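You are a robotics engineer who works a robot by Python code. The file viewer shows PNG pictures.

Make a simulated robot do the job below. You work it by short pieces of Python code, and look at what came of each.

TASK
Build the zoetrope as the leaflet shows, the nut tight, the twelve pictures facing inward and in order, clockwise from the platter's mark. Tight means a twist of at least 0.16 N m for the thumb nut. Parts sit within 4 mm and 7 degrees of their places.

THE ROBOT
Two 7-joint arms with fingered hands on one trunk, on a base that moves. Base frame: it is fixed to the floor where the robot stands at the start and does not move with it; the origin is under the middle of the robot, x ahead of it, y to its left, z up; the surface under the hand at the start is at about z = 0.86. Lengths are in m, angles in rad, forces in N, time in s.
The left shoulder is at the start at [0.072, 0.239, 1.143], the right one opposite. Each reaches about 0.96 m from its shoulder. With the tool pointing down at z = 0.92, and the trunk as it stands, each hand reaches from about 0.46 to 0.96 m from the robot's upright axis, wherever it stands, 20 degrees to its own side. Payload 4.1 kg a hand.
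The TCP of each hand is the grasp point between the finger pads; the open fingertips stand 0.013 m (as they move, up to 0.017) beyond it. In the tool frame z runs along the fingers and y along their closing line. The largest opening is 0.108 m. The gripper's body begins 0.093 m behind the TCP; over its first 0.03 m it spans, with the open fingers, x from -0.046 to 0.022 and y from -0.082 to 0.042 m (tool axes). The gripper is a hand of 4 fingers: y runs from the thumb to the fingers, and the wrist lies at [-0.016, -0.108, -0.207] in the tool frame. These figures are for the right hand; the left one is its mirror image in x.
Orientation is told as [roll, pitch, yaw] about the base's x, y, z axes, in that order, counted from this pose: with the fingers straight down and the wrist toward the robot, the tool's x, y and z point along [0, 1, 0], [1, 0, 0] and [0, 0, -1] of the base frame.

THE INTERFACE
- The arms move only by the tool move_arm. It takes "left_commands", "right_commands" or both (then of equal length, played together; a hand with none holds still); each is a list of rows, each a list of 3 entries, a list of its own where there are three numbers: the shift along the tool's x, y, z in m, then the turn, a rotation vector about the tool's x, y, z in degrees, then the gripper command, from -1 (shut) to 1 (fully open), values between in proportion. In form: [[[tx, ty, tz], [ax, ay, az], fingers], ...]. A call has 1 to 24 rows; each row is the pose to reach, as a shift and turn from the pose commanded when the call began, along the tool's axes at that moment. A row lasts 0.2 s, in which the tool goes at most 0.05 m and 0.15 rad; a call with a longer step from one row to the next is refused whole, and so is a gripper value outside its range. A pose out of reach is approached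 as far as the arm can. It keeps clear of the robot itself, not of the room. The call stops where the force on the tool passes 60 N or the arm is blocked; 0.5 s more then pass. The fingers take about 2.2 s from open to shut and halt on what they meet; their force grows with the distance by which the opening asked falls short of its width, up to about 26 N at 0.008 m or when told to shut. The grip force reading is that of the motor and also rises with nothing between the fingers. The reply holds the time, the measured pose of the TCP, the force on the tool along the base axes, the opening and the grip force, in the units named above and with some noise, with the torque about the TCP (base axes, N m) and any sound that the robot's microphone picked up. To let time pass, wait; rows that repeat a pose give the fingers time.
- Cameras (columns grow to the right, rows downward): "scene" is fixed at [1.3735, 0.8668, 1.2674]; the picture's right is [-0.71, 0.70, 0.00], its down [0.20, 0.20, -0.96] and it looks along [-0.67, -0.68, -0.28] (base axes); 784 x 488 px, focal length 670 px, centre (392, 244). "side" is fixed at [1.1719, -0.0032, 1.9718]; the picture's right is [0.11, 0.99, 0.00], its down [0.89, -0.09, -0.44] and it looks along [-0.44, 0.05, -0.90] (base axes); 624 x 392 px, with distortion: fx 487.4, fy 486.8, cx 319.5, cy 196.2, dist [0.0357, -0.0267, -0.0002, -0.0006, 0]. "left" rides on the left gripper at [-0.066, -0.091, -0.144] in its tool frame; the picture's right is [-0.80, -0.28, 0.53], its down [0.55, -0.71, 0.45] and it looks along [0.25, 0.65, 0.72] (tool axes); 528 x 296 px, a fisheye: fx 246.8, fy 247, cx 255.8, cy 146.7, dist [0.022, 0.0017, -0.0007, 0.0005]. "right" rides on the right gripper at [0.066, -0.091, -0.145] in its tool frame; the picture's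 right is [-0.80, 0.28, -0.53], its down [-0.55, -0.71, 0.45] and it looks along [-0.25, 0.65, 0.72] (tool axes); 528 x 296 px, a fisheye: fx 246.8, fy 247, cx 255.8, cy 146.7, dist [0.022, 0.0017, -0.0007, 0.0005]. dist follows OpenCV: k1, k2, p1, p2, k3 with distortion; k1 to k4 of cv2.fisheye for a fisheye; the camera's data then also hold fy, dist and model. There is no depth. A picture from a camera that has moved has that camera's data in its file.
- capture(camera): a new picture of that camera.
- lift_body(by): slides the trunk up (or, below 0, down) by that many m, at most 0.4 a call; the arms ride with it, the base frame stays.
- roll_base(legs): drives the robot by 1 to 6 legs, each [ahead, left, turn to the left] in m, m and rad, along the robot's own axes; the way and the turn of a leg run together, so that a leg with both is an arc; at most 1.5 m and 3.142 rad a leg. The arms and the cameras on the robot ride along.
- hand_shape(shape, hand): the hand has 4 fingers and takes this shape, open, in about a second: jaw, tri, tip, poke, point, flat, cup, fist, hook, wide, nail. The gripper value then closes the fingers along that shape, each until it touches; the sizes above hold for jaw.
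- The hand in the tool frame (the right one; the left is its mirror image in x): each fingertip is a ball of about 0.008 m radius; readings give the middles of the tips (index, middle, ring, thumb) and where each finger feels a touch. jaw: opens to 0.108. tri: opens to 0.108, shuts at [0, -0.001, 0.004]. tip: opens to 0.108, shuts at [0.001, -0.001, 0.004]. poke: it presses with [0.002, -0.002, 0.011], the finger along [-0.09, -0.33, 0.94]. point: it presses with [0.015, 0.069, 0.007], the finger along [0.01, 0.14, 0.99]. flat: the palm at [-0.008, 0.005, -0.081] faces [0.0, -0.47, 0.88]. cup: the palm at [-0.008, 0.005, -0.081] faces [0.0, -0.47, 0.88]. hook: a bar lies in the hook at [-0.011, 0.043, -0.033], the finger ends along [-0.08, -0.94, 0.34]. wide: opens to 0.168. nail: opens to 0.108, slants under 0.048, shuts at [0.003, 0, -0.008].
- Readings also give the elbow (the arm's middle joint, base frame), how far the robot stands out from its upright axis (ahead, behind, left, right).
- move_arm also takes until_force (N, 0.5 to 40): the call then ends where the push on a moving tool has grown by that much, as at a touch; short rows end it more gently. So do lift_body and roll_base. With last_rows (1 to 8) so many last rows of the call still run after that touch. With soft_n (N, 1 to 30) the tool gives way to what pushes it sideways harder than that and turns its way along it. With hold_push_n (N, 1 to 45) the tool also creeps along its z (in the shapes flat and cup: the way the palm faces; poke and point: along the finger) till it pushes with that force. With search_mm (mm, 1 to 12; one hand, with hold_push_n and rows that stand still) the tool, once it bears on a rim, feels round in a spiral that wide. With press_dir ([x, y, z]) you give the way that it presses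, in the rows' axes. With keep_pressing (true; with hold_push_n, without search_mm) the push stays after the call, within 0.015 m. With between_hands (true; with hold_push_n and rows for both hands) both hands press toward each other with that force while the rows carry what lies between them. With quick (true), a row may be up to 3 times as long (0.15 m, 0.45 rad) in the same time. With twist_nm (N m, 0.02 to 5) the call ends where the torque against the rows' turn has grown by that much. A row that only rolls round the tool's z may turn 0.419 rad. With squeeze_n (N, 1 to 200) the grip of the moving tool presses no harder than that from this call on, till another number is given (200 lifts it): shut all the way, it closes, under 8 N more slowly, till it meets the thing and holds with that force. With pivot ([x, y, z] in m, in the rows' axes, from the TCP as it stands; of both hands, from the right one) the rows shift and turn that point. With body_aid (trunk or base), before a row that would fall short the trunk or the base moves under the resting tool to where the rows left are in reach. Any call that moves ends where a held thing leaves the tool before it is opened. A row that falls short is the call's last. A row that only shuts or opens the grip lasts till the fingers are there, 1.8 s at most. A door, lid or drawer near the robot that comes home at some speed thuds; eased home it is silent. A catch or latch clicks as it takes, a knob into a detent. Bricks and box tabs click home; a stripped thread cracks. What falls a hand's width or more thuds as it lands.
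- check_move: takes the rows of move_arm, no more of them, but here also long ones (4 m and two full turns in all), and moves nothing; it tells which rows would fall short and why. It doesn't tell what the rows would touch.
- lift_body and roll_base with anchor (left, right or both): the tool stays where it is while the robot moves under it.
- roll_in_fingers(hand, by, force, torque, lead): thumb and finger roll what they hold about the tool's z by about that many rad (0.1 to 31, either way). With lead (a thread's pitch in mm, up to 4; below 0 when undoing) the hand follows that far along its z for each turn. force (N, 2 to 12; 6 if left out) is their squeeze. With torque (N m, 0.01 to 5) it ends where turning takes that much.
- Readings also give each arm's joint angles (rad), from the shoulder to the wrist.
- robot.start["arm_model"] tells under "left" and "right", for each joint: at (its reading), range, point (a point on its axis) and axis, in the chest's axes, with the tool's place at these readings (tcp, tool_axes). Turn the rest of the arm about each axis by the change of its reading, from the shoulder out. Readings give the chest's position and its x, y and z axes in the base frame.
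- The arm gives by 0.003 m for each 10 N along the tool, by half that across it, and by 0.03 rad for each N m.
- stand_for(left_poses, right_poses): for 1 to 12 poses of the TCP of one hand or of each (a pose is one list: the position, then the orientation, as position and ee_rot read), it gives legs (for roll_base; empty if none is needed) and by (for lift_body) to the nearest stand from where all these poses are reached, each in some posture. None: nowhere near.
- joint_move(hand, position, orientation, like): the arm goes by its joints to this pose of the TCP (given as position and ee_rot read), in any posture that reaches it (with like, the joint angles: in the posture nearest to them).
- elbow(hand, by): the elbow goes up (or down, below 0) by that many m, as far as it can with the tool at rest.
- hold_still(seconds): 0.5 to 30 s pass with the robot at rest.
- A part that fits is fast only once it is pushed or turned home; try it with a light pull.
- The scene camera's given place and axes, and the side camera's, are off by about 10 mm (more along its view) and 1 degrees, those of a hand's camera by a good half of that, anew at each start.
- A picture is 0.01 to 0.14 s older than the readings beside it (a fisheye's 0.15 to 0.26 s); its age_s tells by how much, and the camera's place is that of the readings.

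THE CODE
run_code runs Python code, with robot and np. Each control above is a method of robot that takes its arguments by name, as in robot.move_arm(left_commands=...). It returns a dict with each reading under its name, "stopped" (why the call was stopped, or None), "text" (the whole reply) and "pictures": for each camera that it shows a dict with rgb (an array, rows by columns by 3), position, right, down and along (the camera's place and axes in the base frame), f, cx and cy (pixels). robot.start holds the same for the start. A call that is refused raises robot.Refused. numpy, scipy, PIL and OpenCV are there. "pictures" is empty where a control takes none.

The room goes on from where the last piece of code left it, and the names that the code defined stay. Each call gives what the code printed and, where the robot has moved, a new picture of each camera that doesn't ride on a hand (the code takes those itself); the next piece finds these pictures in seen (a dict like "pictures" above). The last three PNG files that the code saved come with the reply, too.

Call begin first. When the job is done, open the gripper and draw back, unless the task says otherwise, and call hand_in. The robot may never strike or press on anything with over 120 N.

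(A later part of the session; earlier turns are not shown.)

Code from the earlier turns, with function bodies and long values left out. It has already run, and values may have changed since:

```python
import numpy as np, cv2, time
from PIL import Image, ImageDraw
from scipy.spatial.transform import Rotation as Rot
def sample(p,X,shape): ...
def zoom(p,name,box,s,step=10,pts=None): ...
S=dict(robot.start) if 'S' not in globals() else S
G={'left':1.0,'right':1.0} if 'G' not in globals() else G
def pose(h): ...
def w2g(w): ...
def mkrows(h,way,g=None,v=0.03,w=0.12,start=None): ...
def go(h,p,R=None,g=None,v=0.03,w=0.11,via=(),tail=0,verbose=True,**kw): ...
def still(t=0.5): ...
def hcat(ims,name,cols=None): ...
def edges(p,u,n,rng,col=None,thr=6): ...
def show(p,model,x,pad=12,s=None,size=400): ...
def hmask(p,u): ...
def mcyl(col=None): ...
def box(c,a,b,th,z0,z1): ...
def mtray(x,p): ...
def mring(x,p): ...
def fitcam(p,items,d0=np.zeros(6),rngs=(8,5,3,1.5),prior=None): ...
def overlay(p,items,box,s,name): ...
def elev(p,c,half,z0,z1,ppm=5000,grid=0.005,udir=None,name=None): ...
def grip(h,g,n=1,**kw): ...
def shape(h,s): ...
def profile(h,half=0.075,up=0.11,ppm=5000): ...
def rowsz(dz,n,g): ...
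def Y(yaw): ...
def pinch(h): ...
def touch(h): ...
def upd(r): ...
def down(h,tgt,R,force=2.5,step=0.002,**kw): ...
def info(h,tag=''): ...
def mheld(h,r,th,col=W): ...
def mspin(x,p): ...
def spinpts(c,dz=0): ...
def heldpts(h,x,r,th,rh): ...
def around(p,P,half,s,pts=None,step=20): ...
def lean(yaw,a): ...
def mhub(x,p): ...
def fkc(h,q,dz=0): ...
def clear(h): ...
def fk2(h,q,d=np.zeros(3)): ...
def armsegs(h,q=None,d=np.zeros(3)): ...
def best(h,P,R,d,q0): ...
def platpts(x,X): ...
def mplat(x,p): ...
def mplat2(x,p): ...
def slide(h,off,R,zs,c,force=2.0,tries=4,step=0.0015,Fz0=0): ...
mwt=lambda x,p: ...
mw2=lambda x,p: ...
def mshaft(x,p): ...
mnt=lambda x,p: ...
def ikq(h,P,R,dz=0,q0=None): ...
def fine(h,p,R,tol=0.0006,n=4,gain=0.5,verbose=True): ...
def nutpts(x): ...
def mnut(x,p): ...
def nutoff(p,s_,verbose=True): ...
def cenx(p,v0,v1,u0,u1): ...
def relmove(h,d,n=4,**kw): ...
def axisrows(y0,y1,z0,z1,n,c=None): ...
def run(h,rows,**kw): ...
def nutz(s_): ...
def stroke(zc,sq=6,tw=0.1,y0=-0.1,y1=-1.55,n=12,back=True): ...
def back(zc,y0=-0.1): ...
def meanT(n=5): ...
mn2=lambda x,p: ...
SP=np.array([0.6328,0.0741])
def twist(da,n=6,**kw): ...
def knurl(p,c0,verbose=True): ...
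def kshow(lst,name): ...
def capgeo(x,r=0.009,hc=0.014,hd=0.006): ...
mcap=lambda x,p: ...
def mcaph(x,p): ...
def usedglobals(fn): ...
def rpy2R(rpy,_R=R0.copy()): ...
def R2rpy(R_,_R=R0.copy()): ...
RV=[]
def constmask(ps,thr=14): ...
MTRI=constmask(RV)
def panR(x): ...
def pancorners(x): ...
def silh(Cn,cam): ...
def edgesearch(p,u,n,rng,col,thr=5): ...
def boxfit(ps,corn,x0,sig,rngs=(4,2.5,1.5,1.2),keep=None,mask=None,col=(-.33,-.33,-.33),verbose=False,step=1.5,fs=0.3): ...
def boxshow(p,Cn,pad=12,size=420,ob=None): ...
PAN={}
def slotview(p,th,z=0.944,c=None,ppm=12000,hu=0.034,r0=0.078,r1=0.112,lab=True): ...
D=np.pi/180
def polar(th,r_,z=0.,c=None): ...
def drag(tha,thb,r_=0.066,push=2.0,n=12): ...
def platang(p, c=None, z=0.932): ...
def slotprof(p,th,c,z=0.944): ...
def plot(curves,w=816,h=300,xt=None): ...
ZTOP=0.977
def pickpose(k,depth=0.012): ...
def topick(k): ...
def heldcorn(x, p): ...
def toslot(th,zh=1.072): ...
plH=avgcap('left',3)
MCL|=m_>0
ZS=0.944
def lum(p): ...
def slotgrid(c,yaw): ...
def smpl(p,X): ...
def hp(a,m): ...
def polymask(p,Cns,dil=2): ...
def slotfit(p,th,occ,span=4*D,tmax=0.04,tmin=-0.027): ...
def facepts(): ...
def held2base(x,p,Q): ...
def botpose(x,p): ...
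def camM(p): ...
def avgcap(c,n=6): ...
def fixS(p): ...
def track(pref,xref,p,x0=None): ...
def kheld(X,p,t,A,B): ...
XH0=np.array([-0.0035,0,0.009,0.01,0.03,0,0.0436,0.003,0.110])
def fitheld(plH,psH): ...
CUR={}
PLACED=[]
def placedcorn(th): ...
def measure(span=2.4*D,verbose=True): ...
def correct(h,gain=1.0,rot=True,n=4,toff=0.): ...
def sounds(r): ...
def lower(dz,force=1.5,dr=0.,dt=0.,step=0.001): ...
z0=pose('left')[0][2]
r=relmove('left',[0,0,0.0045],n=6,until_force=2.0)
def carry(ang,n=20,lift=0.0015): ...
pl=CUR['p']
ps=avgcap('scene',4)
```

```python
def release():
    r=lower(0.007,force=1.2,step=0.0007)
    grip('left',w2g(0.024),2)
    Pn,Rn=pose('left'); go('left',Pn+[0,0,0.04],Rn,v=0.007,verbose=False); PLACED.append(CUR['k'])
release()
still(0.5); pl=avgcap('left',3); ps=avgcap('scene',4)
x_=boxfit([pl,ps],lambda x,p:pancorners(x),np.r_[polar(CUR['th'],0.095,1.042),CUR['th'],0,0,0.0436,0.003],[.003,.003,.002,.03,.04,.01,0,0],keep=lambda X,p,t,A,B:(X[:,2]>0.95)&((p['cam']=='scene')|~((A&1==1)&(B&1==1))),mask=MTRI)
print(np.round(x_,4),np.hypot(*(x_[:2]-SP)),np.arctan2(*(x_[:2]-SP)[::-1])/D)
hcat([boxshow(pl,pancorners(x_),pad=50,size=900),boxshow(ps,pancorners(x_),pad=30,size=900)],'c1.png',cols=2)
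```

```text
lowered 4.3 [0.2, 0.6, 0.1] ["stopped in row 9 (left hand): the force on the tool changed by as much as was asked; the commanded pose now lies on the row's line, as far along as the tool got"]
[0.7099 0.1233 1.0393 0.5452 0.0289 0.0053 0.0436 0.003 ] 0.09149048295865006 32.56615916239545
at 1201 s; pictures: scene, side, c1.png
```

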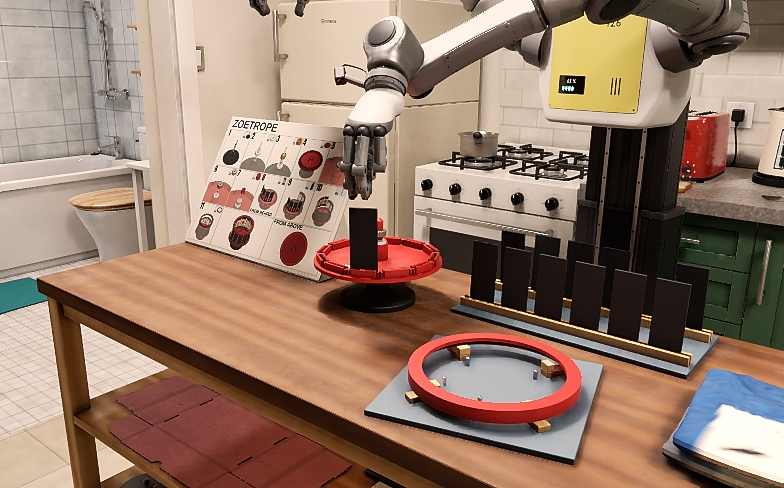

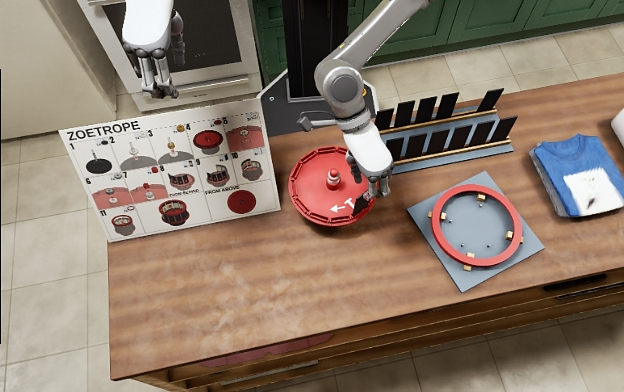

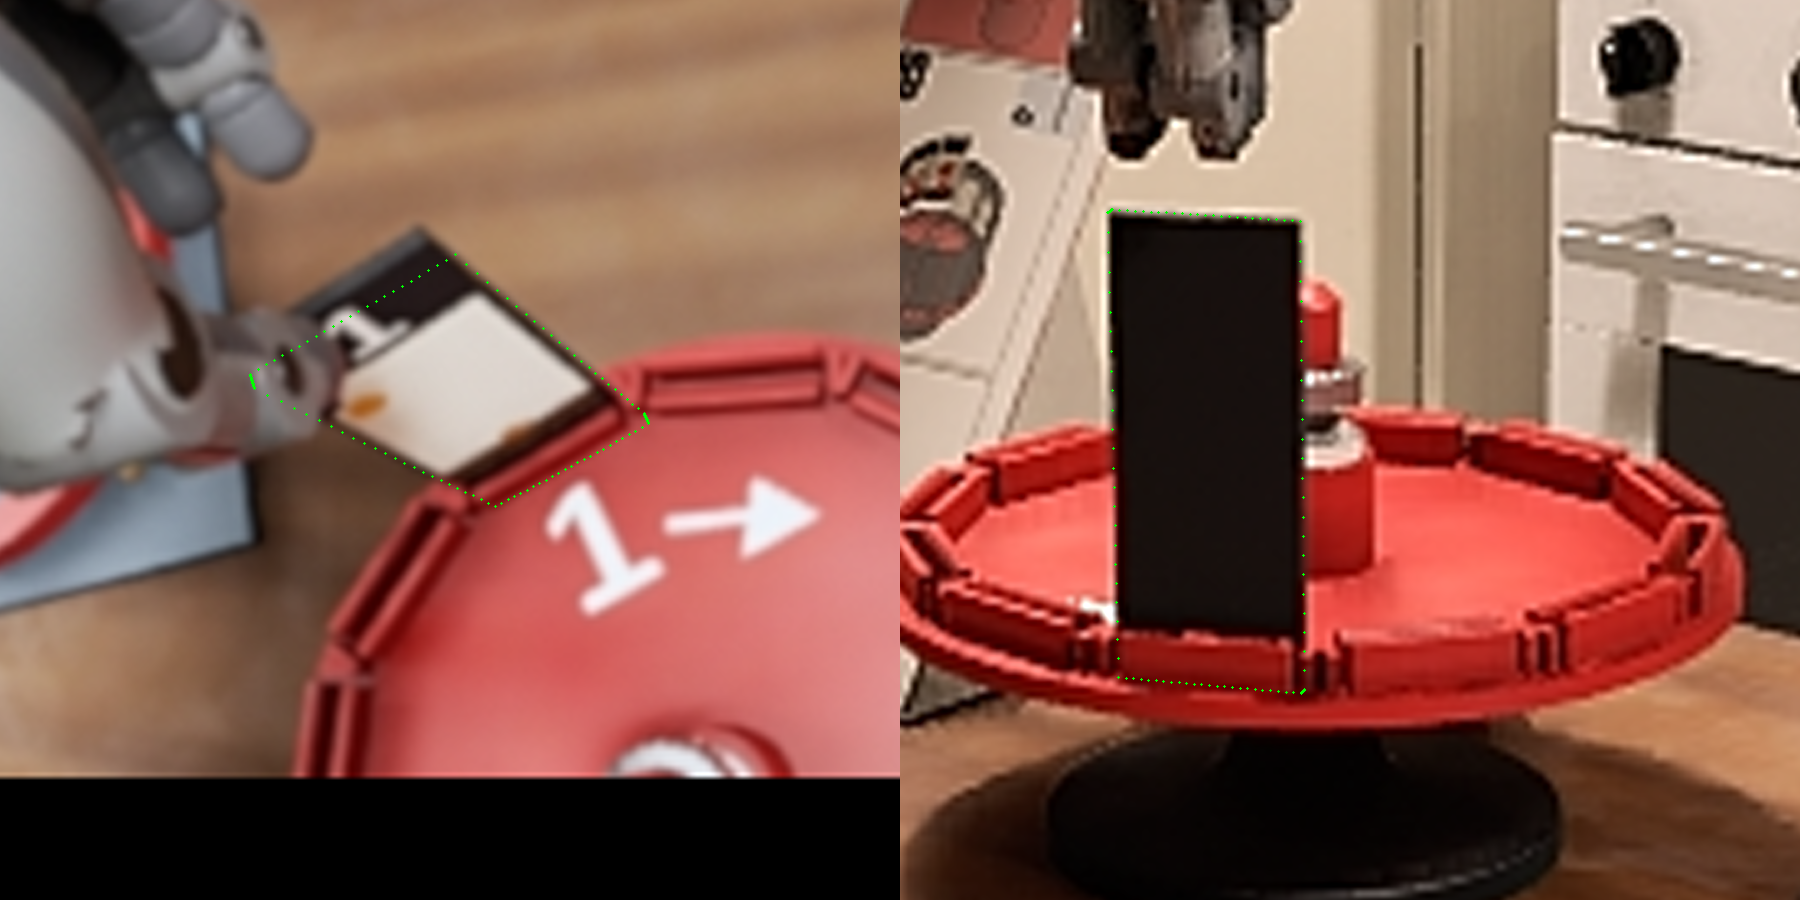

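```python
_es=edgesearch
def edgesearch(p,u,n,rng,col,thr=5):
    if isinstance(col,str): p.setdefault('_f(0, 0, 0)',-lum(p)*60); return _es(p,u,n,rng,(0,0,0),thr)
    return _es(p,u,n,rng,col,thr)
def frontcorn(x,p=None):
    y=np.array(x[:8],float); y[:3]-=panR(x)[:,0]*0.0015; y[7]=0.0002; return pancorners(y)
PINCH=np.array([-0.0003,-0.003,0.004]); RPK=rpy2R([0,-0.04,0.12]); RSH=np.zeros(2)
def hoverpick(k):
    x=PAN[k].copy(); x[:2]+=RSH; p=np.array([x[0],x[1],ZTOP-0.012])-RPK@PINCH; Pn,Rn=pose('left')
    via=[]
    if Pn[0]>0.6: via=[(np.array([Pn[0]-0.01,Pn[1]+0.01,1.105]),Rn),(np.array([max(0.55,p[0]),0.25,1.105]),RPK)]
    go('left',p+[0,0,0.04],RPK,v=0.025,via=via+[(p+[0,0,0.085],RPK)],verbose=False,tail=1)
    still(0.5); pl=avgcap('left',3)
    x0=np.r_[x[:2],ZTOP,0.12,x[4],0,0.043,0.003]
    x_=boxfit([pl],frontcorn,x0,[.003,.003,0,0,.02,0,0,0],keep=lambda X,p,*a:X[:,2]>0.895,mask=MTRI,col='log',rngs=(5,3,2,1.2))
    print('panel',k,'shift',np.round((x_-x0)[[0,1]]*1e3,1),'lean %.3f'%x_[4],'n',boxfit.n,'q',S['left_joint angles'])
    CUR.update(k=k,xr=x_,hov=pl); return x_
def takepick(x_):
    ln=np.clip(x_[4],-0.025,0.025); g=np.array([x_[0],x_[1],ZTOP-0.012])-np.array([np.cos(0.12),np.sin(0.12),0])*ln*0.08
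    p=g-RPK@PINCH; Pn,Rn=pose('left')
    r=run('left',mkrows('left',[(np.r_[p[:2],Pn[2]-0.008],RPK),(p+[0,0,0.002],RPK)],v=0.005),until_force=2.0)
    if r['stopped']: raise RuntimeError(r['stopped'])
    fine('left',p,RPK,n=2)
    grip('left',-1,1,squeeze_n=8); still(0.5); t_=touch('left'); print('  grip',S['left_mean force'],S['left_gripper_force'],t_)
    if t_ is None or t_[3] is None or t_[0] is None or t_[1] is None: raise RuntimeError('grip not on three tips')
    Pn,Rn=pose('left')
    r=run('left',[(Pn+[0,0,z],Rn) for z in (0.002,0.005,0.009,0.014,0.02,0.027,0.036,0.048,0.06)]); print('  lifted',S['left_contact_force'],sounds(r))
sc0=avgcap('scene',3)
x_=hoverpick(2)
hcat([boxshow(CUR['hov'],frontcorn(x_),pad=40,size=700)],'c1.png')
```

```text
panel 2 shift [-1.5 -0.8] lean -0.026 n 46 q [1.532, 1.272, -2.089, 2.094, 0.475, -0.831, 1.887]
at 1206 s; pictures: scene, side, c1.png
```

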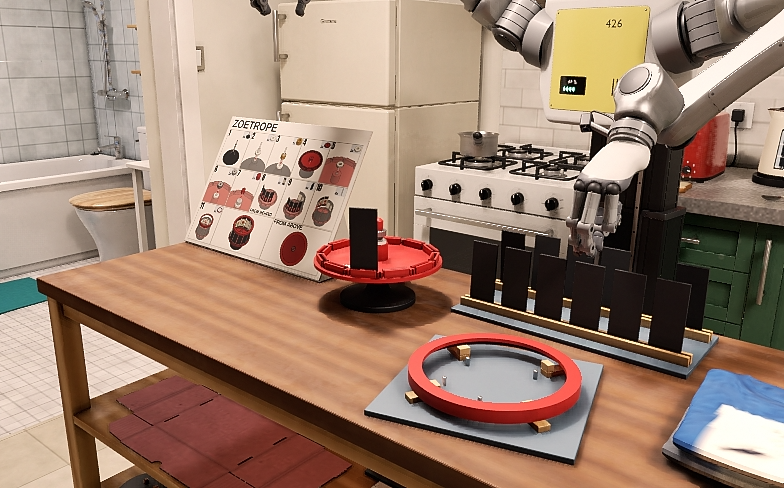

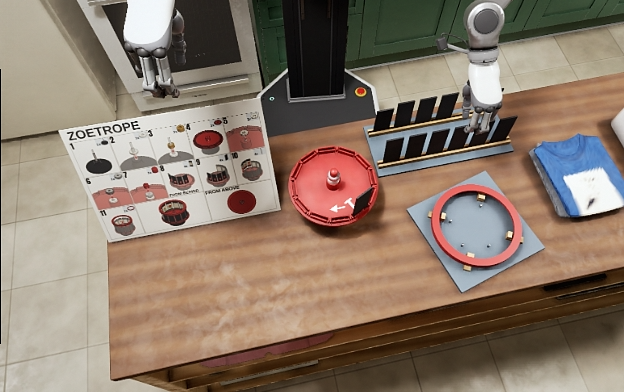

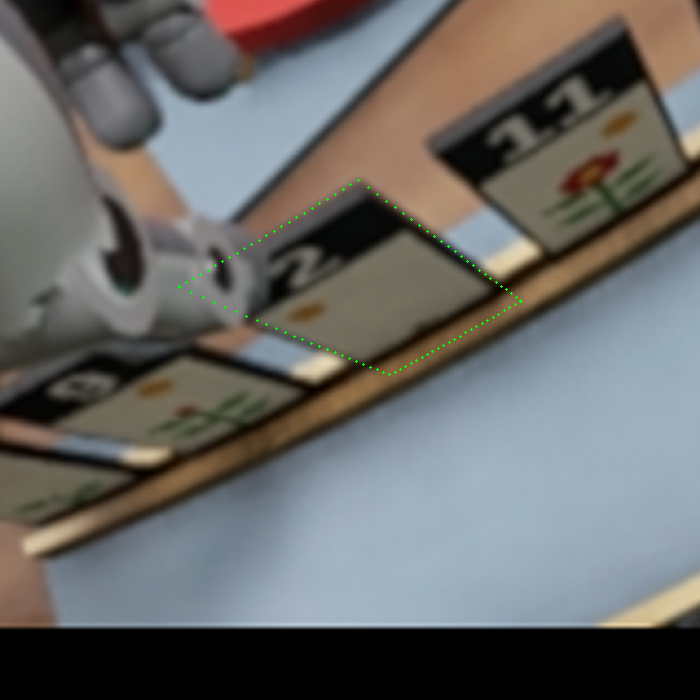

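```python
def faceview(p,f2b,ppm=6000):
    a,b=np.meshgrid(np.arange(0.028,-0.028,-1/ppm),np.arange(0.008,-0.118,-1/ppm)); Q=np.stack([np.full(a.size,-0.0015),a.ravel(),b.ravel()],1)
    im=Image.fromarray(sample(p,f2b(Q).reshape(a.shape+(3,)),a.shape)); dr=ImageDraw.Draw(im)
    for z in range(0,115,5): v=(0.008+z/1000)*ppm; dr.line([(0,v),(10,v)],fill=(255,255,0)); dr.text((12,v-5),str(z),fill=(255,255,0)); dr.line([(0.028*ppm-3,v),(0.028*ppm+3,v)],fill=(0,255,0))
    for t in(-20,-10,0,10,20): x=(0.028+t/1000)*ppm; dr.line([(x,0),(x,10)],fill=(255,255,0))
    return im
w2b=lambda x:(lambda Q:Q@panR(x).T+x[:3])
ims=[faceview(plH,lambda Q:held2base(CUR['xref'],plH,Q))]
for k_,i_ in[(11,3),(4,4),(2,3),(8,4)]:
    y_=PAN[k_].copy(); y_[2]=ZTOP; ims.append(faceview(RV[i_],w2b(y_)))
hcat(ims,'c1.png',cols=5)
```

```text
at 1206 s; pictures: c1.png
```

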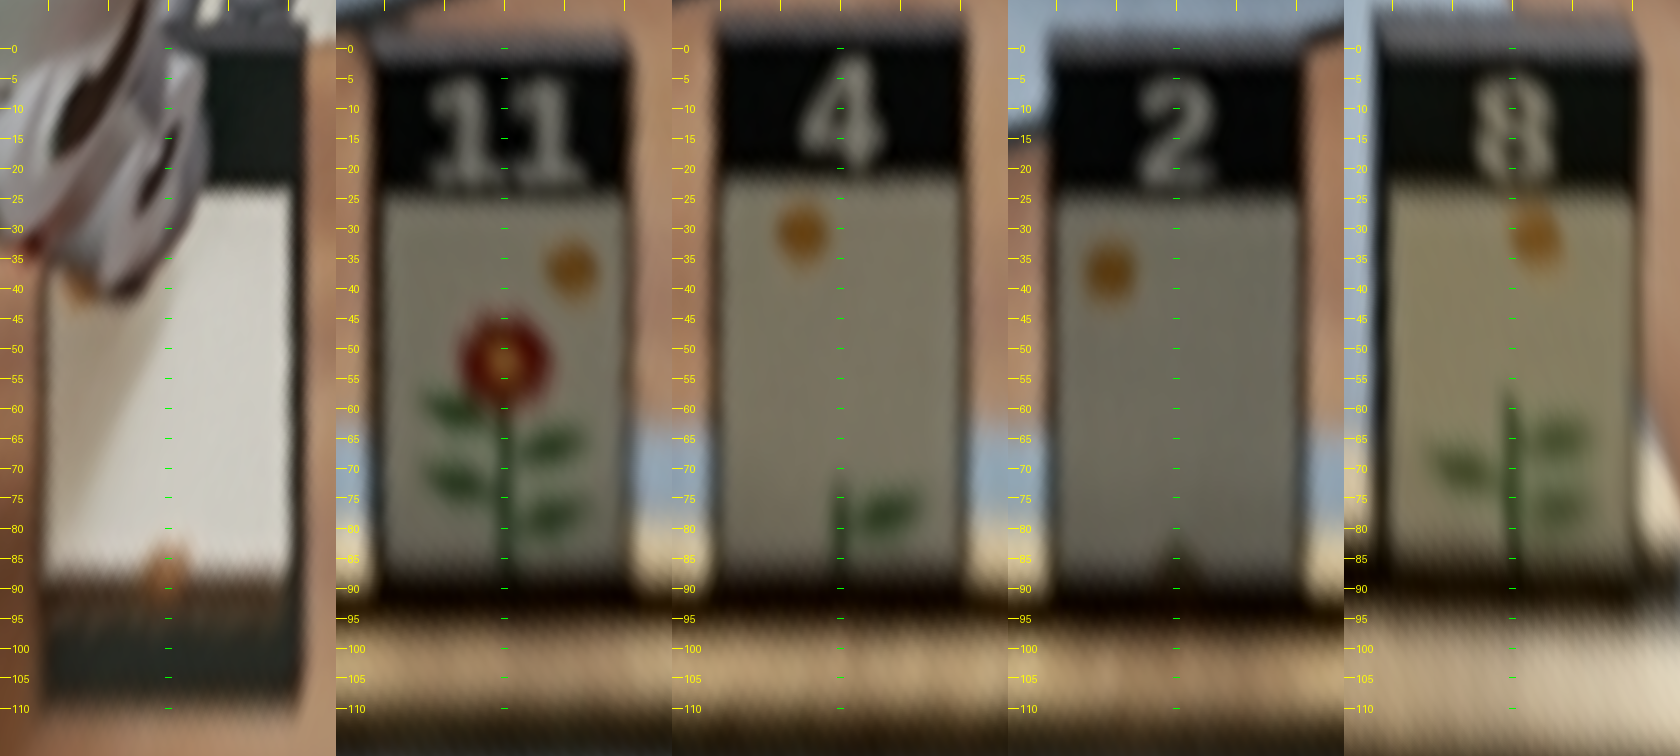

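```python
_FQ=np.array([[-0.0015+i*0.0001,j*0.0203,k] for i in(-1,1) for j in(-1,1) for k in(-0.0878,-0.0238)])
def fieldcorn(x,p=None): return _FQ@panR(x).T+x[:3]
def rackfit(pl,k,x):
    x0=np.r_[x[:2],ZTOP,0.12,x[4],0,0.043,0.003]
    return x0,boxfit([pl],fieldcorn,x0,[.003,.003,0,0,.02,0,0,0],mask=MTRI,col=(.33,.33,.33),rngs=(5,3,2,1.2),step=1.0)
def hoverpick(k):
    x=PAN[k].copy(); x[:2]+=RSH; p=np.array([x[0],x[1],ZTOP-0.012])-RPK@PINCH; Pn,Rn=pose('left')
    via=[]
    if Pn[0]>0.6: via=[(np.array([Pn[0]-0.01,Pn[1]+0.01,1.105]),Rn),(np.array([max(0.55,p[0]),0.25,1.105]),RPK)]
    go('left',p+[0,0,0.04],RPK,v=0.025,via=via+[(p+[0,0,0.085],RPK)],verbose=False,tail=1)
    still(0.5); pl=avgcap('left',3)
    x0,x_=rackfit(pl,k,x)
    print('panel',k,'shift',np.round((x_-x0)[[0,1]]*1e3,1),'lean %.3f'%x_[4],'n',boxfit.n,'q',S['left_joint angles'])
    CUR.update(k=k,xr=x_,hov=pl)
    if boxfit.n<45 or np.abs((x_-x0)[:2]).max()>0.008: raise RuntimeError('rack fit doubtful')
    return x_
x0,x_=rackfit(CUR['hov'],2,PAN[2]); print(np.round(x_-x0,4),x_[4],boxfit.n)
for i_ in(2,3,4): print(np.round(rackfit(RV[i_],2,PAN[2])[1][[0,1,4]],4),boxfit.n)
for k_ in (11,9): print(k_,np.round(rackfit(CUR['hov'],k_,PAN[k_])[1][[0,1,4]],4),np.round(rackfit(RV[2],k_,PAN[k_])[1][[0,1,4]],4))
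hcat([boxshow(CUR['hov'],fieldcorn(x_),pad=40,size=700),boxshow(CUR['hov'],pancorners(x_),pad=40,size=700)],'c1.png')
```

```text
[-0.0014  0.0005  0.      0.      0.0035  0.      0.      0.    ] -0.0183426630284528 84
[ 0.5275  0.4059 -0.0335] 89
[ 0.5284  0.4073 -0.037 ] 85
[ 0.53    0.4081 -0.0194] 41
11 [ 0.5353  0.3484 -0.0176] [ 0.5335  0.3492 -0.0388]
9 [ 0.5177  0.463  -0.0609] [ 0.5209  0.463  -0.0312]
at 1206 s; pictures: c1.png
```

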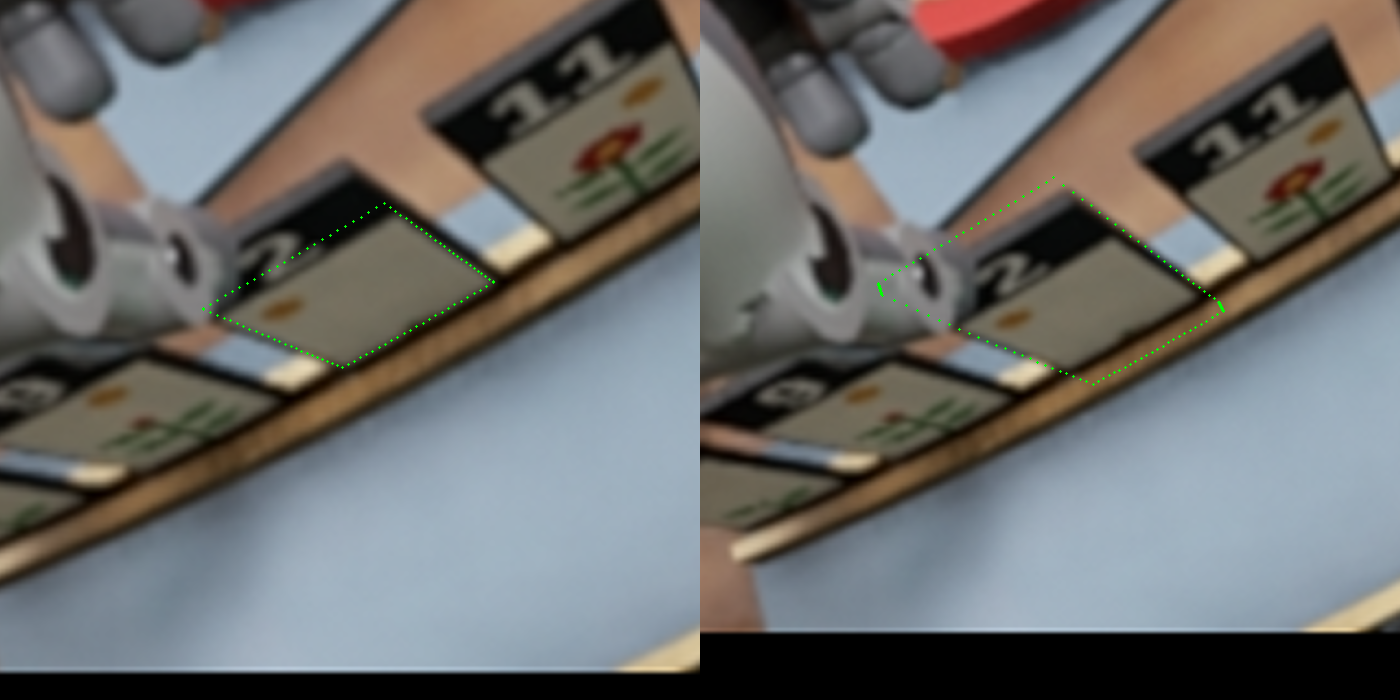

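```python
_bf=boxfit
def boxfit2(ps,corn,x0,sig,rngs=(6,4,2.5,1.5,1.2),**kw):
    x=np.array(x0,float)
    for i,rng in enumerate(rngs):
        x=_bf(ps,corn,x,sig,rngs=(rng,),fs=max(0.3,rng*0.6 if i<len(rngs)-2 else 0.3),**kw)
    return x
def rackfit(pl,k,x):
    x0=np.r_[x[:2],ZTOP,0.12,x[4],0,0.043,0.003]
    return x0,boxfit2([pl],fieldcorn,x0,[.003,.003,0,0,.03,0,0,0],mask=MTRI,col=(.33,.33,.33),step=1.0)
x0,x_=rackfit(CUR['hov'],2,PAN[2]); print(np.round(x_-x0,4),x_[4],boxfit.n)
for i_ in(2,3,4): print(np.round(rackfit(RV[i_],2,PAN[2])[1][[0,1,4]],4),boxfit.n)
for k_ in (11,9): print(k_,np.round(rackfit(CUR['hov'],k_,PAN[k_])[1][[0,1,4]],4),np.round(rackfit(RV[2],k_,PAN[k_])[1][[0,1,4]],4))
hcat([boxshow(CUR['hov'],fieldcorn(x_),pad=40,size=700),boxshow(CUR['hov'],pancorners(x_),pad=40,size=700)],'c1.png')
```

```text
[-0.0056 -0.0008  0.      0.     -0.0448  0.      0.      0.    ] -0.06662201249780372 93
[ 0.5274  0.4059 -0.0341] 88
[ 0.5286  0.4049 -0.0374] 83
[ 0.5304  0.4082 -0.0146] 41
11 [ 0.5304  0.3483 -0.0727] [ 0.5333  0.3492 -0.0408]
9 [ 0.5174  0.4629 -0.0647] [ 0.5206  0.4653 -0.0312]
at 1206 s; pictures: c1.png
```

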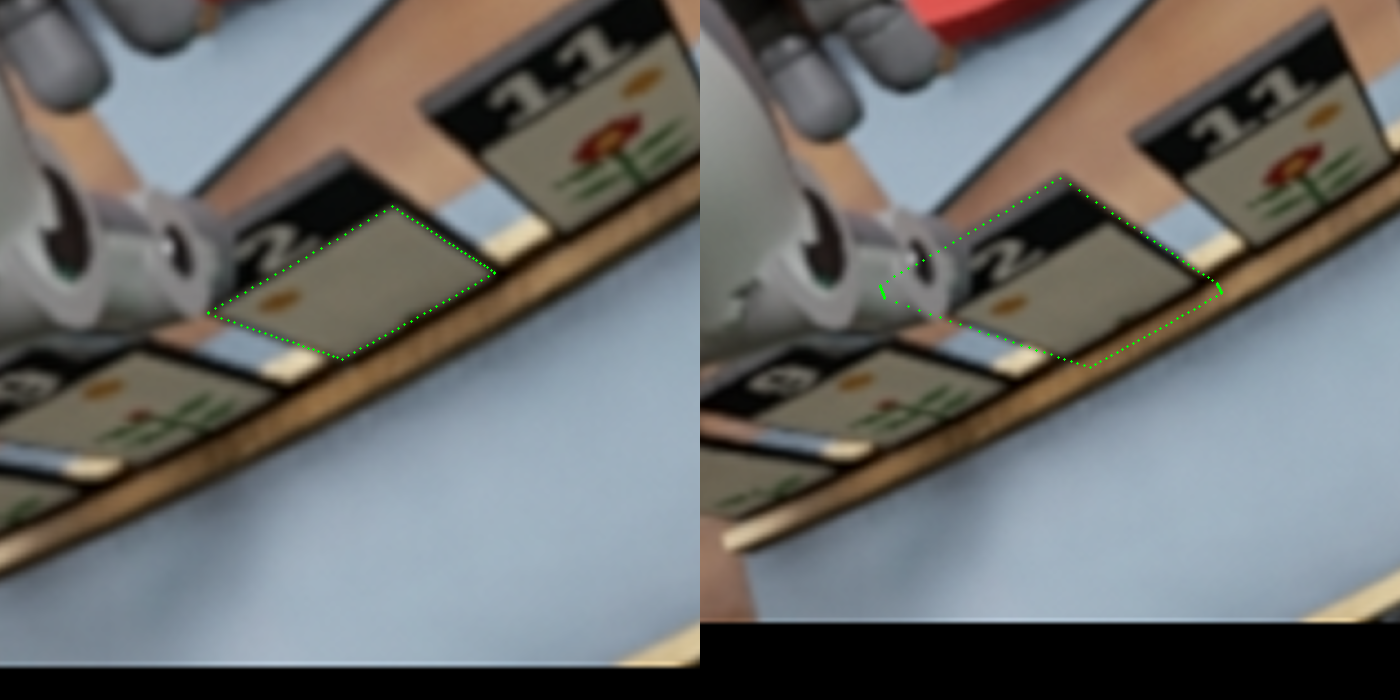

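```python
def takepick(x_):
    ln=np.clip(x_[4],-0.075,0.075); g=np.array([x_[0],x_[1],ZTOP-0.012])-np.array([np.cos(0.12),np.sin(0.12),0])*ln*0.08
    p=g-RPK@PINCH; Pn,Rn=pose('left')
    r=run('left',mkrows('left',[(np.r_[p[:2],Pn[2]-0.008],RPK),(p+[0,0,0.002],RPK)],v=0.005),until_force=2.0)
    if r['stopped']: raise RuntimeError(r['stopped'])
    fine('left',p,RPK,n=2)
    grip('left',-1,1,squeeze_n=8); still(0.5); t_=touch('left'); print('  grip',S['left_mean force'],S['left_gripper_force'],t_)
    if t_ is None or t_[3] is None or t_[0] is None or t_[1] is None: raise RuntimeError('grip not on three tips')
    Pn,Rn=pose('left')
    r=run('left',[(Pn+[0,0,z],Rn) for z in (0.002,0.005,0.009,0.014,0.02,0.027,0.036,0.048,0.06)]); print('  lifted',S['left_contact_force'],sounds(r))
def heldfield(x,p): return held2base(x,p,_FQ)
def fitheld(plH,psH):
    x=boxfit2([plH],heldfield,XH0,[.001,.003,0,.02,.05,.03,0,0,0],mask=MCL,col=(.33,.33,.33),step=1.0)
    x=boxfit2([plH,psH],heldcorn,x,[.002,.002,.002,.03,.04,.03,0,0,0],keep=kheld,mask=MCL,rngs=(2.5,1.5,1.2))
    x=boxfit([plH],heldcorn,x,[.001,.002,0,.02,.03,.03,0.001,0,0],keep=kheld,mask=MCL,rngs=(1.5,1.2)); return x
def bring(k,th):
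    Pn,Rn=pose('left'); Rw=rpy2R([0,-0.04,th]); top=polar(th,0.0995,0)
    way=[(np.array([Pn[0],Pn[1],1.105]),Rn),(np.array([0.58,0.26,1.165]),RPK),(top+[0,0,1.168],Rw)]
    if Pn[1]<0.3: way[1]=(np.array([max(Pn[0],0.50),0.22,1.165]),RPK)
    go('left',way[-1][0],Rw,v=0.022,via=way[:-1],tail=1,verbose=False)
    still(0.5); plH=avgcap('left',3); psH=avgcap('scene',3); psH['S']=plH['S']
    x=fitheld(plH,psH); CUR.update(ref=plH,refs=psH,xref=x,x=x.copy(),th=th,k=k); print('  held',np.round(x[:7],4),boxfit.n,round(boxfit.med,2),'q',S['left_joint angles'])
    if boxfit.n<50 or np.abs(x[3:6]).max()>0.12: raise RuntimeError('held fit doubtful')
takepick(x_)
bring(2,3*D)
measure(span=6*D)
hcat([boxshow(CUR['p'],heldcorn(CUR['x'],CUR['p']),pad=60,size=900),boxshow(CUR['refs'],heldcorn(CUR['xref'],CUR['refs']),pad=40,size=900)],'c1.png')
```

```text
fine left [ 0.4 -0.7  0.2] rot 0.008 n 1 t 1209.4
  grip [0.42, -0.13, 0.53] 8.1 [[-0.0084, -0.0003, 0.0049], [0.0089, 0.0012, 0.003], None, [-0.0013, -0.0031, 0.003]]
  lifted [0.8, -0.1, -0.7] []
  held [-0.0017 -0.0017  0.0085 -0.0527  0.0681  0.0161  0.0436] 80 0.05 q [1.841, 0.41, -1.852, 1.169, 1.375, -0.941, 1.37]
  panel-slot t 3.23 r 1.65 h 122.5 mm | yaw -0.059 lean 0.018 roll 0.003 | th 3.03 R 94.4 ncc 0.96 n 4031 trk 0.016
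at 1221 s; pictures: scene, side, c1.png
```

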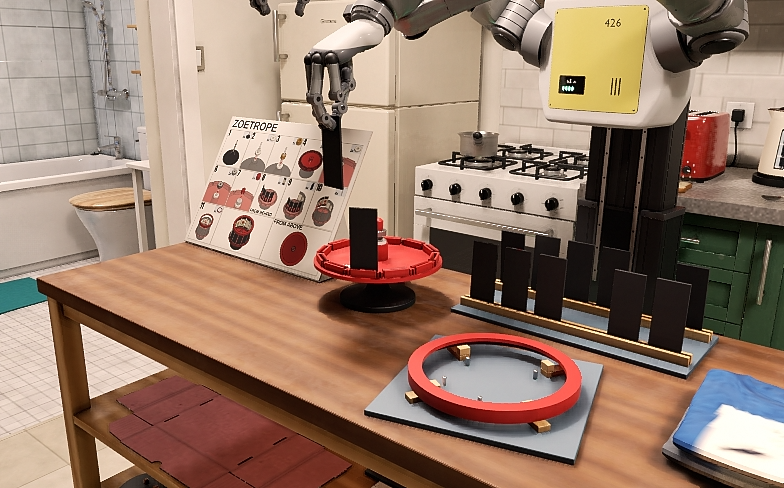

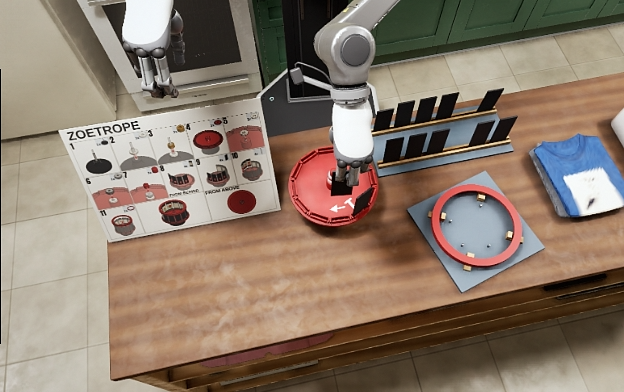

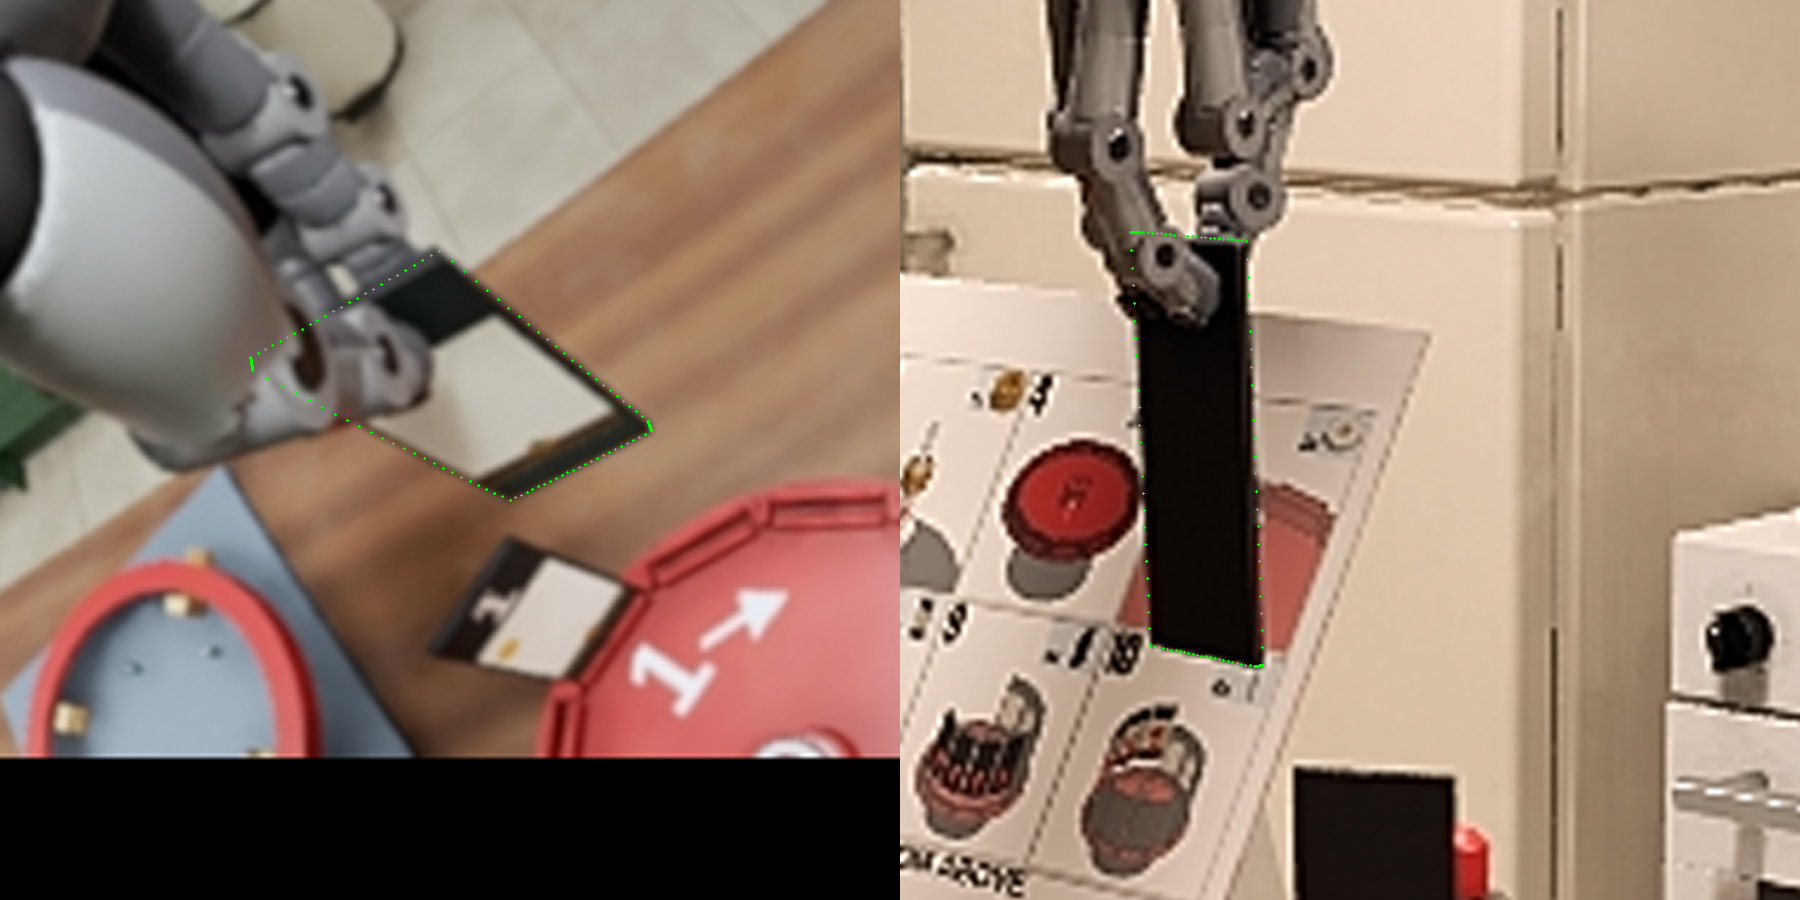

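```python
def correct(h,gain=1.0,rot=True,n=4,toff=0.,roff=0.,**kw):
    Pt=np.array(CUR['p']['S']['left_position']); Rt=rpy2R(CUR['p']['S']['left_ee_rot']); B=CUR['B']
    dR=np.eye(3)
    if rot:
        rv=np.cross(CUR['up'],[0,0,1.])+np.array([0,0,CUR['yw']-CUR['yb']]); dR=Rot.from_rotvec(rv).as_matrix()
    Bn=np.r_[CUR['c']+toff*CUR['et']+roff*CUR['er'],ZS+h]; Bn=B+(Bn-B)*gain
    Pn=Bn+dR@(Pt-B); Rn=dR@Rt; d=Rt.T@(Pn-Pt); rvt=Rot.from_matrix(Rt.T@Rn).as_rotvec()
    s_=np.linspace(0,1,n+1)[1:]; s_=np.sin(s_*np.pi/2) if np.linalg.norm(d)<0.04 else s_*s_*(3-2*s_)
    r=upd(robot.move_arm(left_commands=[[list(d*s),list(np.degrees(rvt*s)),float(G['left'])] for s in s_],**kw))
    if r['stopped']: raise RuntimeError(r['stopped'])
def align(toff=0.001):
    correct(0.113,n=5,toff=toff,roff=0.001); measure()
    if abs(CUR['e'][0]-toff)>0.0015: correct(0.113,n=4,toff=toff,roff=0.001); measure()
    correct(0.014,n=18,toff=toff,roff=0.0005,rot=False); measure(); correct(0.004,n=6); measure()
    for i in range(6):
        if abs(CUR['e'][0])<0.0004 and abs(CUR['e'][1])<0.001: return True
        correct(0.004,gain=0.7,rot=False,n=3); measure()
    return False
def insert():
    h0=CUR['B'][2]-ZS; z0=pose('left')[0][2]
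    r=lower(h0+0.0155,dr=-0.7*CUR['e'][1],dt=-0.7*CUR['e'][0]); h=h0-(z0-pose('left')[0][2])
    print('  bottom at %.1f'%(h*1e3)); return h
def look(name='c1.png'):
    pl=avgcap('left',2); ps=avgcap('scene',3)
    hcat([zoom(pl,None,(180,110,480,296),3.6,20),around(ps,np.r_[SP,0.99],84,4)],name,cols=2)
ok=align(); print(ok)
h=insert(); measure(); look()
```

```text
panel-slot t -0.25 r -1.60 h 114.4 mm | yaw -0.004 lean 0.008 roll 0.012 | th 4.21 R 94.9 ncc 0.96 n 3929 trk 0.021
  panel-slot t 0.77 r 1.18 h 13.6 mm | yaw 0.003 lean 0.009 roll 0.008 | th 3.35 R 93.0 ncc 0.95 n 3438 trk 0.023
  panel-slot t 0.05 r 0.30 h 3.8 mm | yaw -0.003 lean 0.002 roll -0.000 | th 2.51 R 94.1 ncc 0.95 n 2572 trk 0.025
True
  lowered 8.2 [0.1, 0.6, 1.1] ["stopped in row 12 (left hand): the force on the tool changed by as much as was asked; the commanded pose now lies on the row's line, as far along as the tool got"]
  bottom at -4.4
  panel-slot t 1.52 r -0.37 h -4.3 mm | yaw 0.007 lean -0.002 roll -0.040 | th 0.93 R 94.4 ncc 0.95 n 1815 trk 0.029
Traceback (most recent call last):
  File "code141", line 27, in <module>
    h=insert(); measure(); look()
                           ~~~~^^
  File "code141", line 25, in look
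    hcat([zoom(pl,None,(180,110,480,296),3.6,20),around(ps,np.r_[SP,0.99],84,4)],name,cols=2)
          ~~~~^^^^^^^^^^^^^^^^^^^^^^^^^^^^^^^^^^
TypeError: 'float' object cannot be interpreted as an integer
at 1233 s; pictures: scene, side
```

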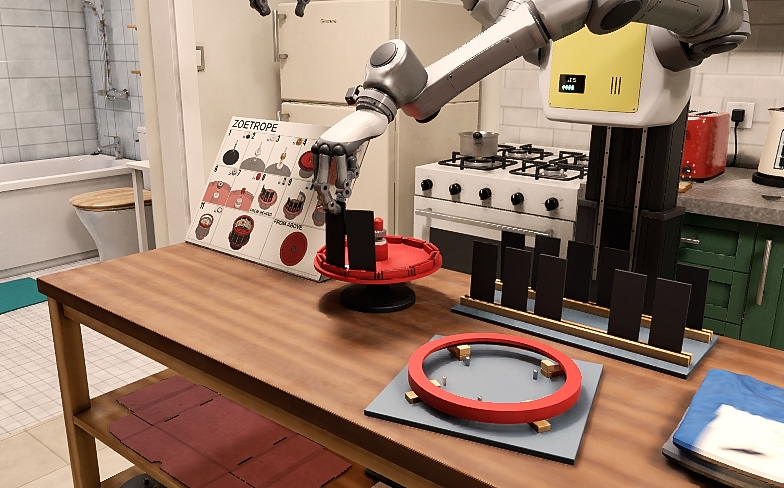

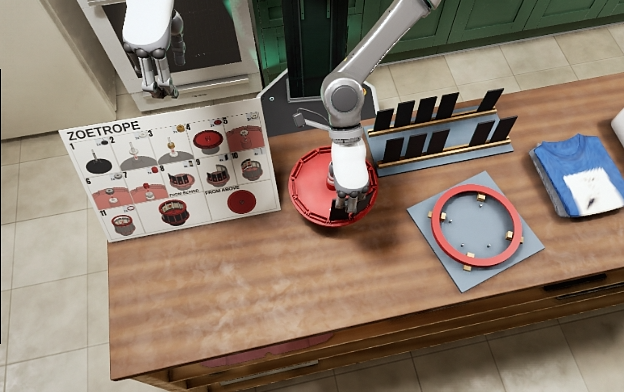

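```python
def look(name='c1.png'):
    pl=avgcap('left',2); ps=avgcap('scene',3)
    hcat([zoom(pl,None,(180,110,480,296),4,20),around(ps,np.r_[SP,0.99],92,4)],name,cols=2)
correct(-0.0005,gain=1,rot=False,n=4,toff=CUR['e'][0]-0.0003); measure()
correct(0.0005,rot=True,n=5,toff=-0.0004); measure()
look()
```

```text
panel-slot t 0.97 r 0.34 h -0.7 mm | yaw -0.006 lean -0.003 roll -0.019 | th 2.91 R 95.0 ncc 0.97 n 2049 trk 0.029
  panel-slot t -1.02 r 1.45 h 0.2 mm | yaw -0.006 lean -0.017 roll -0.002 | th 2.57 R 94.0 ncc 0.97 n 2427 trk 0.028
at 1238 s; pictures: scene, side
```

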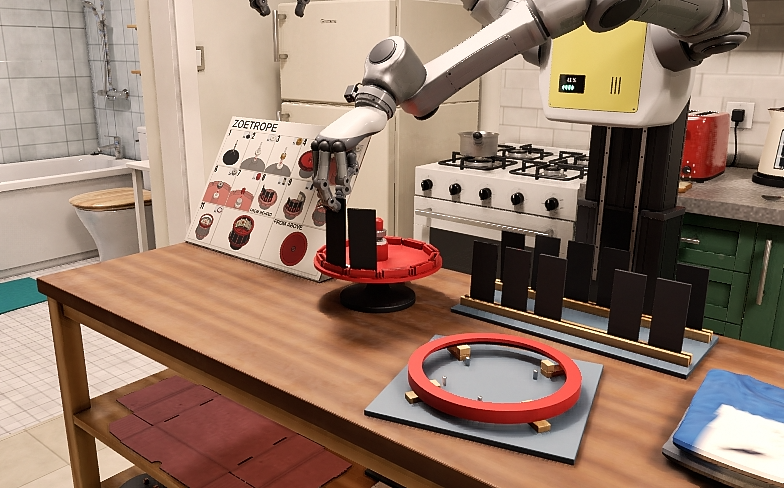

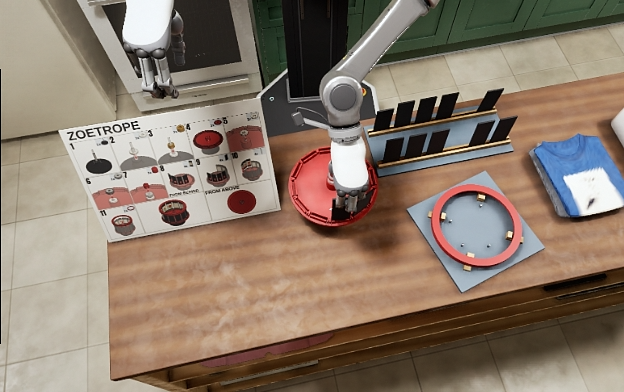

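```python
T0=-0.0001
def stepdown(dz,gain=0.7,n=3,force=1.2):
    e=CUR['e']; r=lower(dz,force=force,dt=-gain*(e[0]-T0),dr=-gain*e[1],step=dz/n*1.001); measure(); return r
for i in range(6):
    r=stepdown(0.0015)
    if r['stopped'] or CUR['B'][2]-ZS<-0.0055: break
print(np.round(CUR['x'][:6],4))
look('c2.png')
```

```text
lowered 1.8 [0.1, 0.4, -1.2] []
  panel-slot t -1.16 r -0.38 h -1.8 mm | yaw 0.017 lean -0.010 roll 0.007 | th 1.89 R 93.9 ncc 0.97 n 2070 trk 0.024
  lowered 1.8 [0.1, -0.2, 0.2] []
  panel-slot t 0.19 r -0.39 h -3.4 mm | yaw 0.010 lean -0.001 roll 0.008 | th 2.82 R 93.9 ncc 0.97 n 1819 trk 0.026
  lowered 0.6 [-0.7, -0.1, 0.4] []
  panel-slot t -0.07 r -0.47 h -3.9 mm | yaw 0.011 lean -0.002 roll 0.003 | th 2.39 R 95.3 ncc 0.96 n 1786 trk 0.025
  lowered 1.3 [-0.7, -0.1, 0.9] []
  panel-slot t -0.30 r -0.41 h -5.4 mm | yaw 0.011 lean -0.010 roll 0.009 | th 2.92 R 93.5 ncc 0.97 n 1706 trk 0.026
  lowered 0.5 [0.7, -1.4, 0.3] []
  panel-slot t -0.23 r -0.35 h -5.8 mm | yaw 0.010 lean -0.009 roll 0.008 | th 3.17 R 94.5 ncc 0.98 n 1603 trk 0.030
[-0.0024 -0.0003  0.0085 -0.0539  0.0616 -0.0008]
at 1246 s; pictures: scene, side
```

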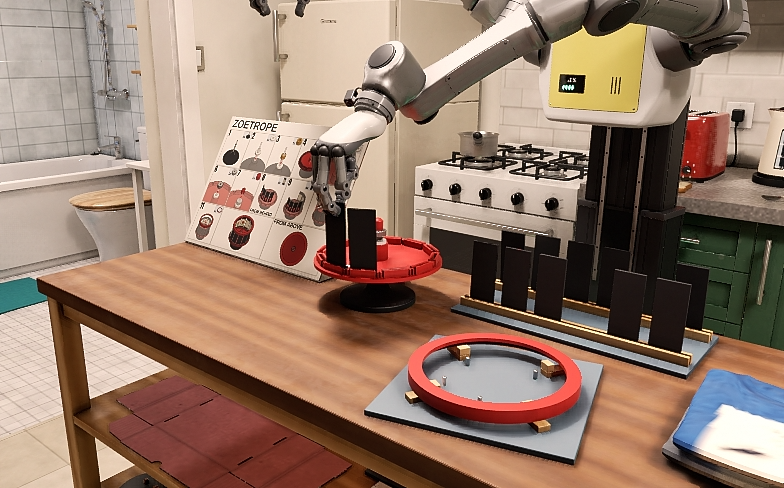

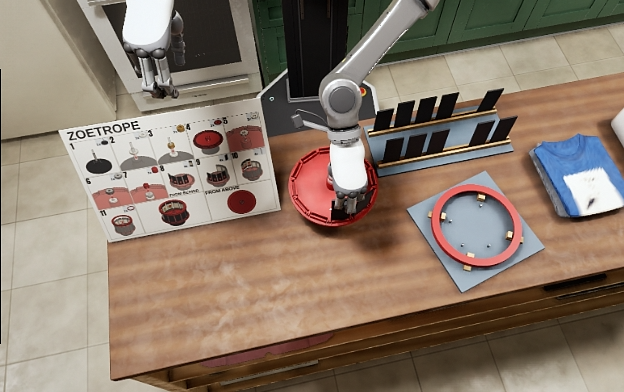

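```python
def look(name='c1.png'):
    pl=avgcap('left',2); ps=avgcap('scene',3)
    hcat([zoom(pl,None,(170,90,490,296),3,20),around(ps,np.r_[SP,0.99],80,4)],name,cols=2)
def finish(th_next=3*D):
    h0=CUR['B'][2]-ZS; z0=pose('left')[0][2]
    r=lower(h0+0.0155,force=1.5); h=h0-(z0-pose('left')[0][2]); print('  floor at %.1f'%(h*1e3))
    if h>-0.0105: raise RuntimeError('not on the floor')
    relmove('left',[0,0,0.002],n=3); measure()
    if th_next is not None: carry(th_next+30*D-CUR['th']); measure()
    release()
finish(); still(0.5); look()
```

```text
lowered 8.7 [-0.5, -0.1, 0.4] ["stopped in row 9 (left hand): the force on the tool changed by as much as was asked; the commanded pose now lies on the row's line, as far along as the tool got"]
  floor at -14.5
rel [-0.5 -0.7  1.9] None
  panel-slot t -1.22 r 1.54 h -12.6 mm | yaw 0.019 lean -0.021 roll 0.014 | th 1.89 R 93.5 ncc 0.93 n 1520 trk 0.075
  carried [1.3 1.3 1.2] [-0.1, 0.0, -1.4] []
  panel-slot t -0.91 r 0.48 h -9.9 mm | yaw 0.016 lean -0.013 roll 0.007 | th 32.72 R 94.4 ncc 0.97 n 1478 trk 0.049
  lowered 4.0 [-0.3, -0.1, 0.1] ["stopped in row 8 (left hand): the force on the tool changed by as much as was asked; the commanded pose now lies on the row's line, as far along as the tool got"]
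at 1261 s; pictures: scene, side, c1.png
```

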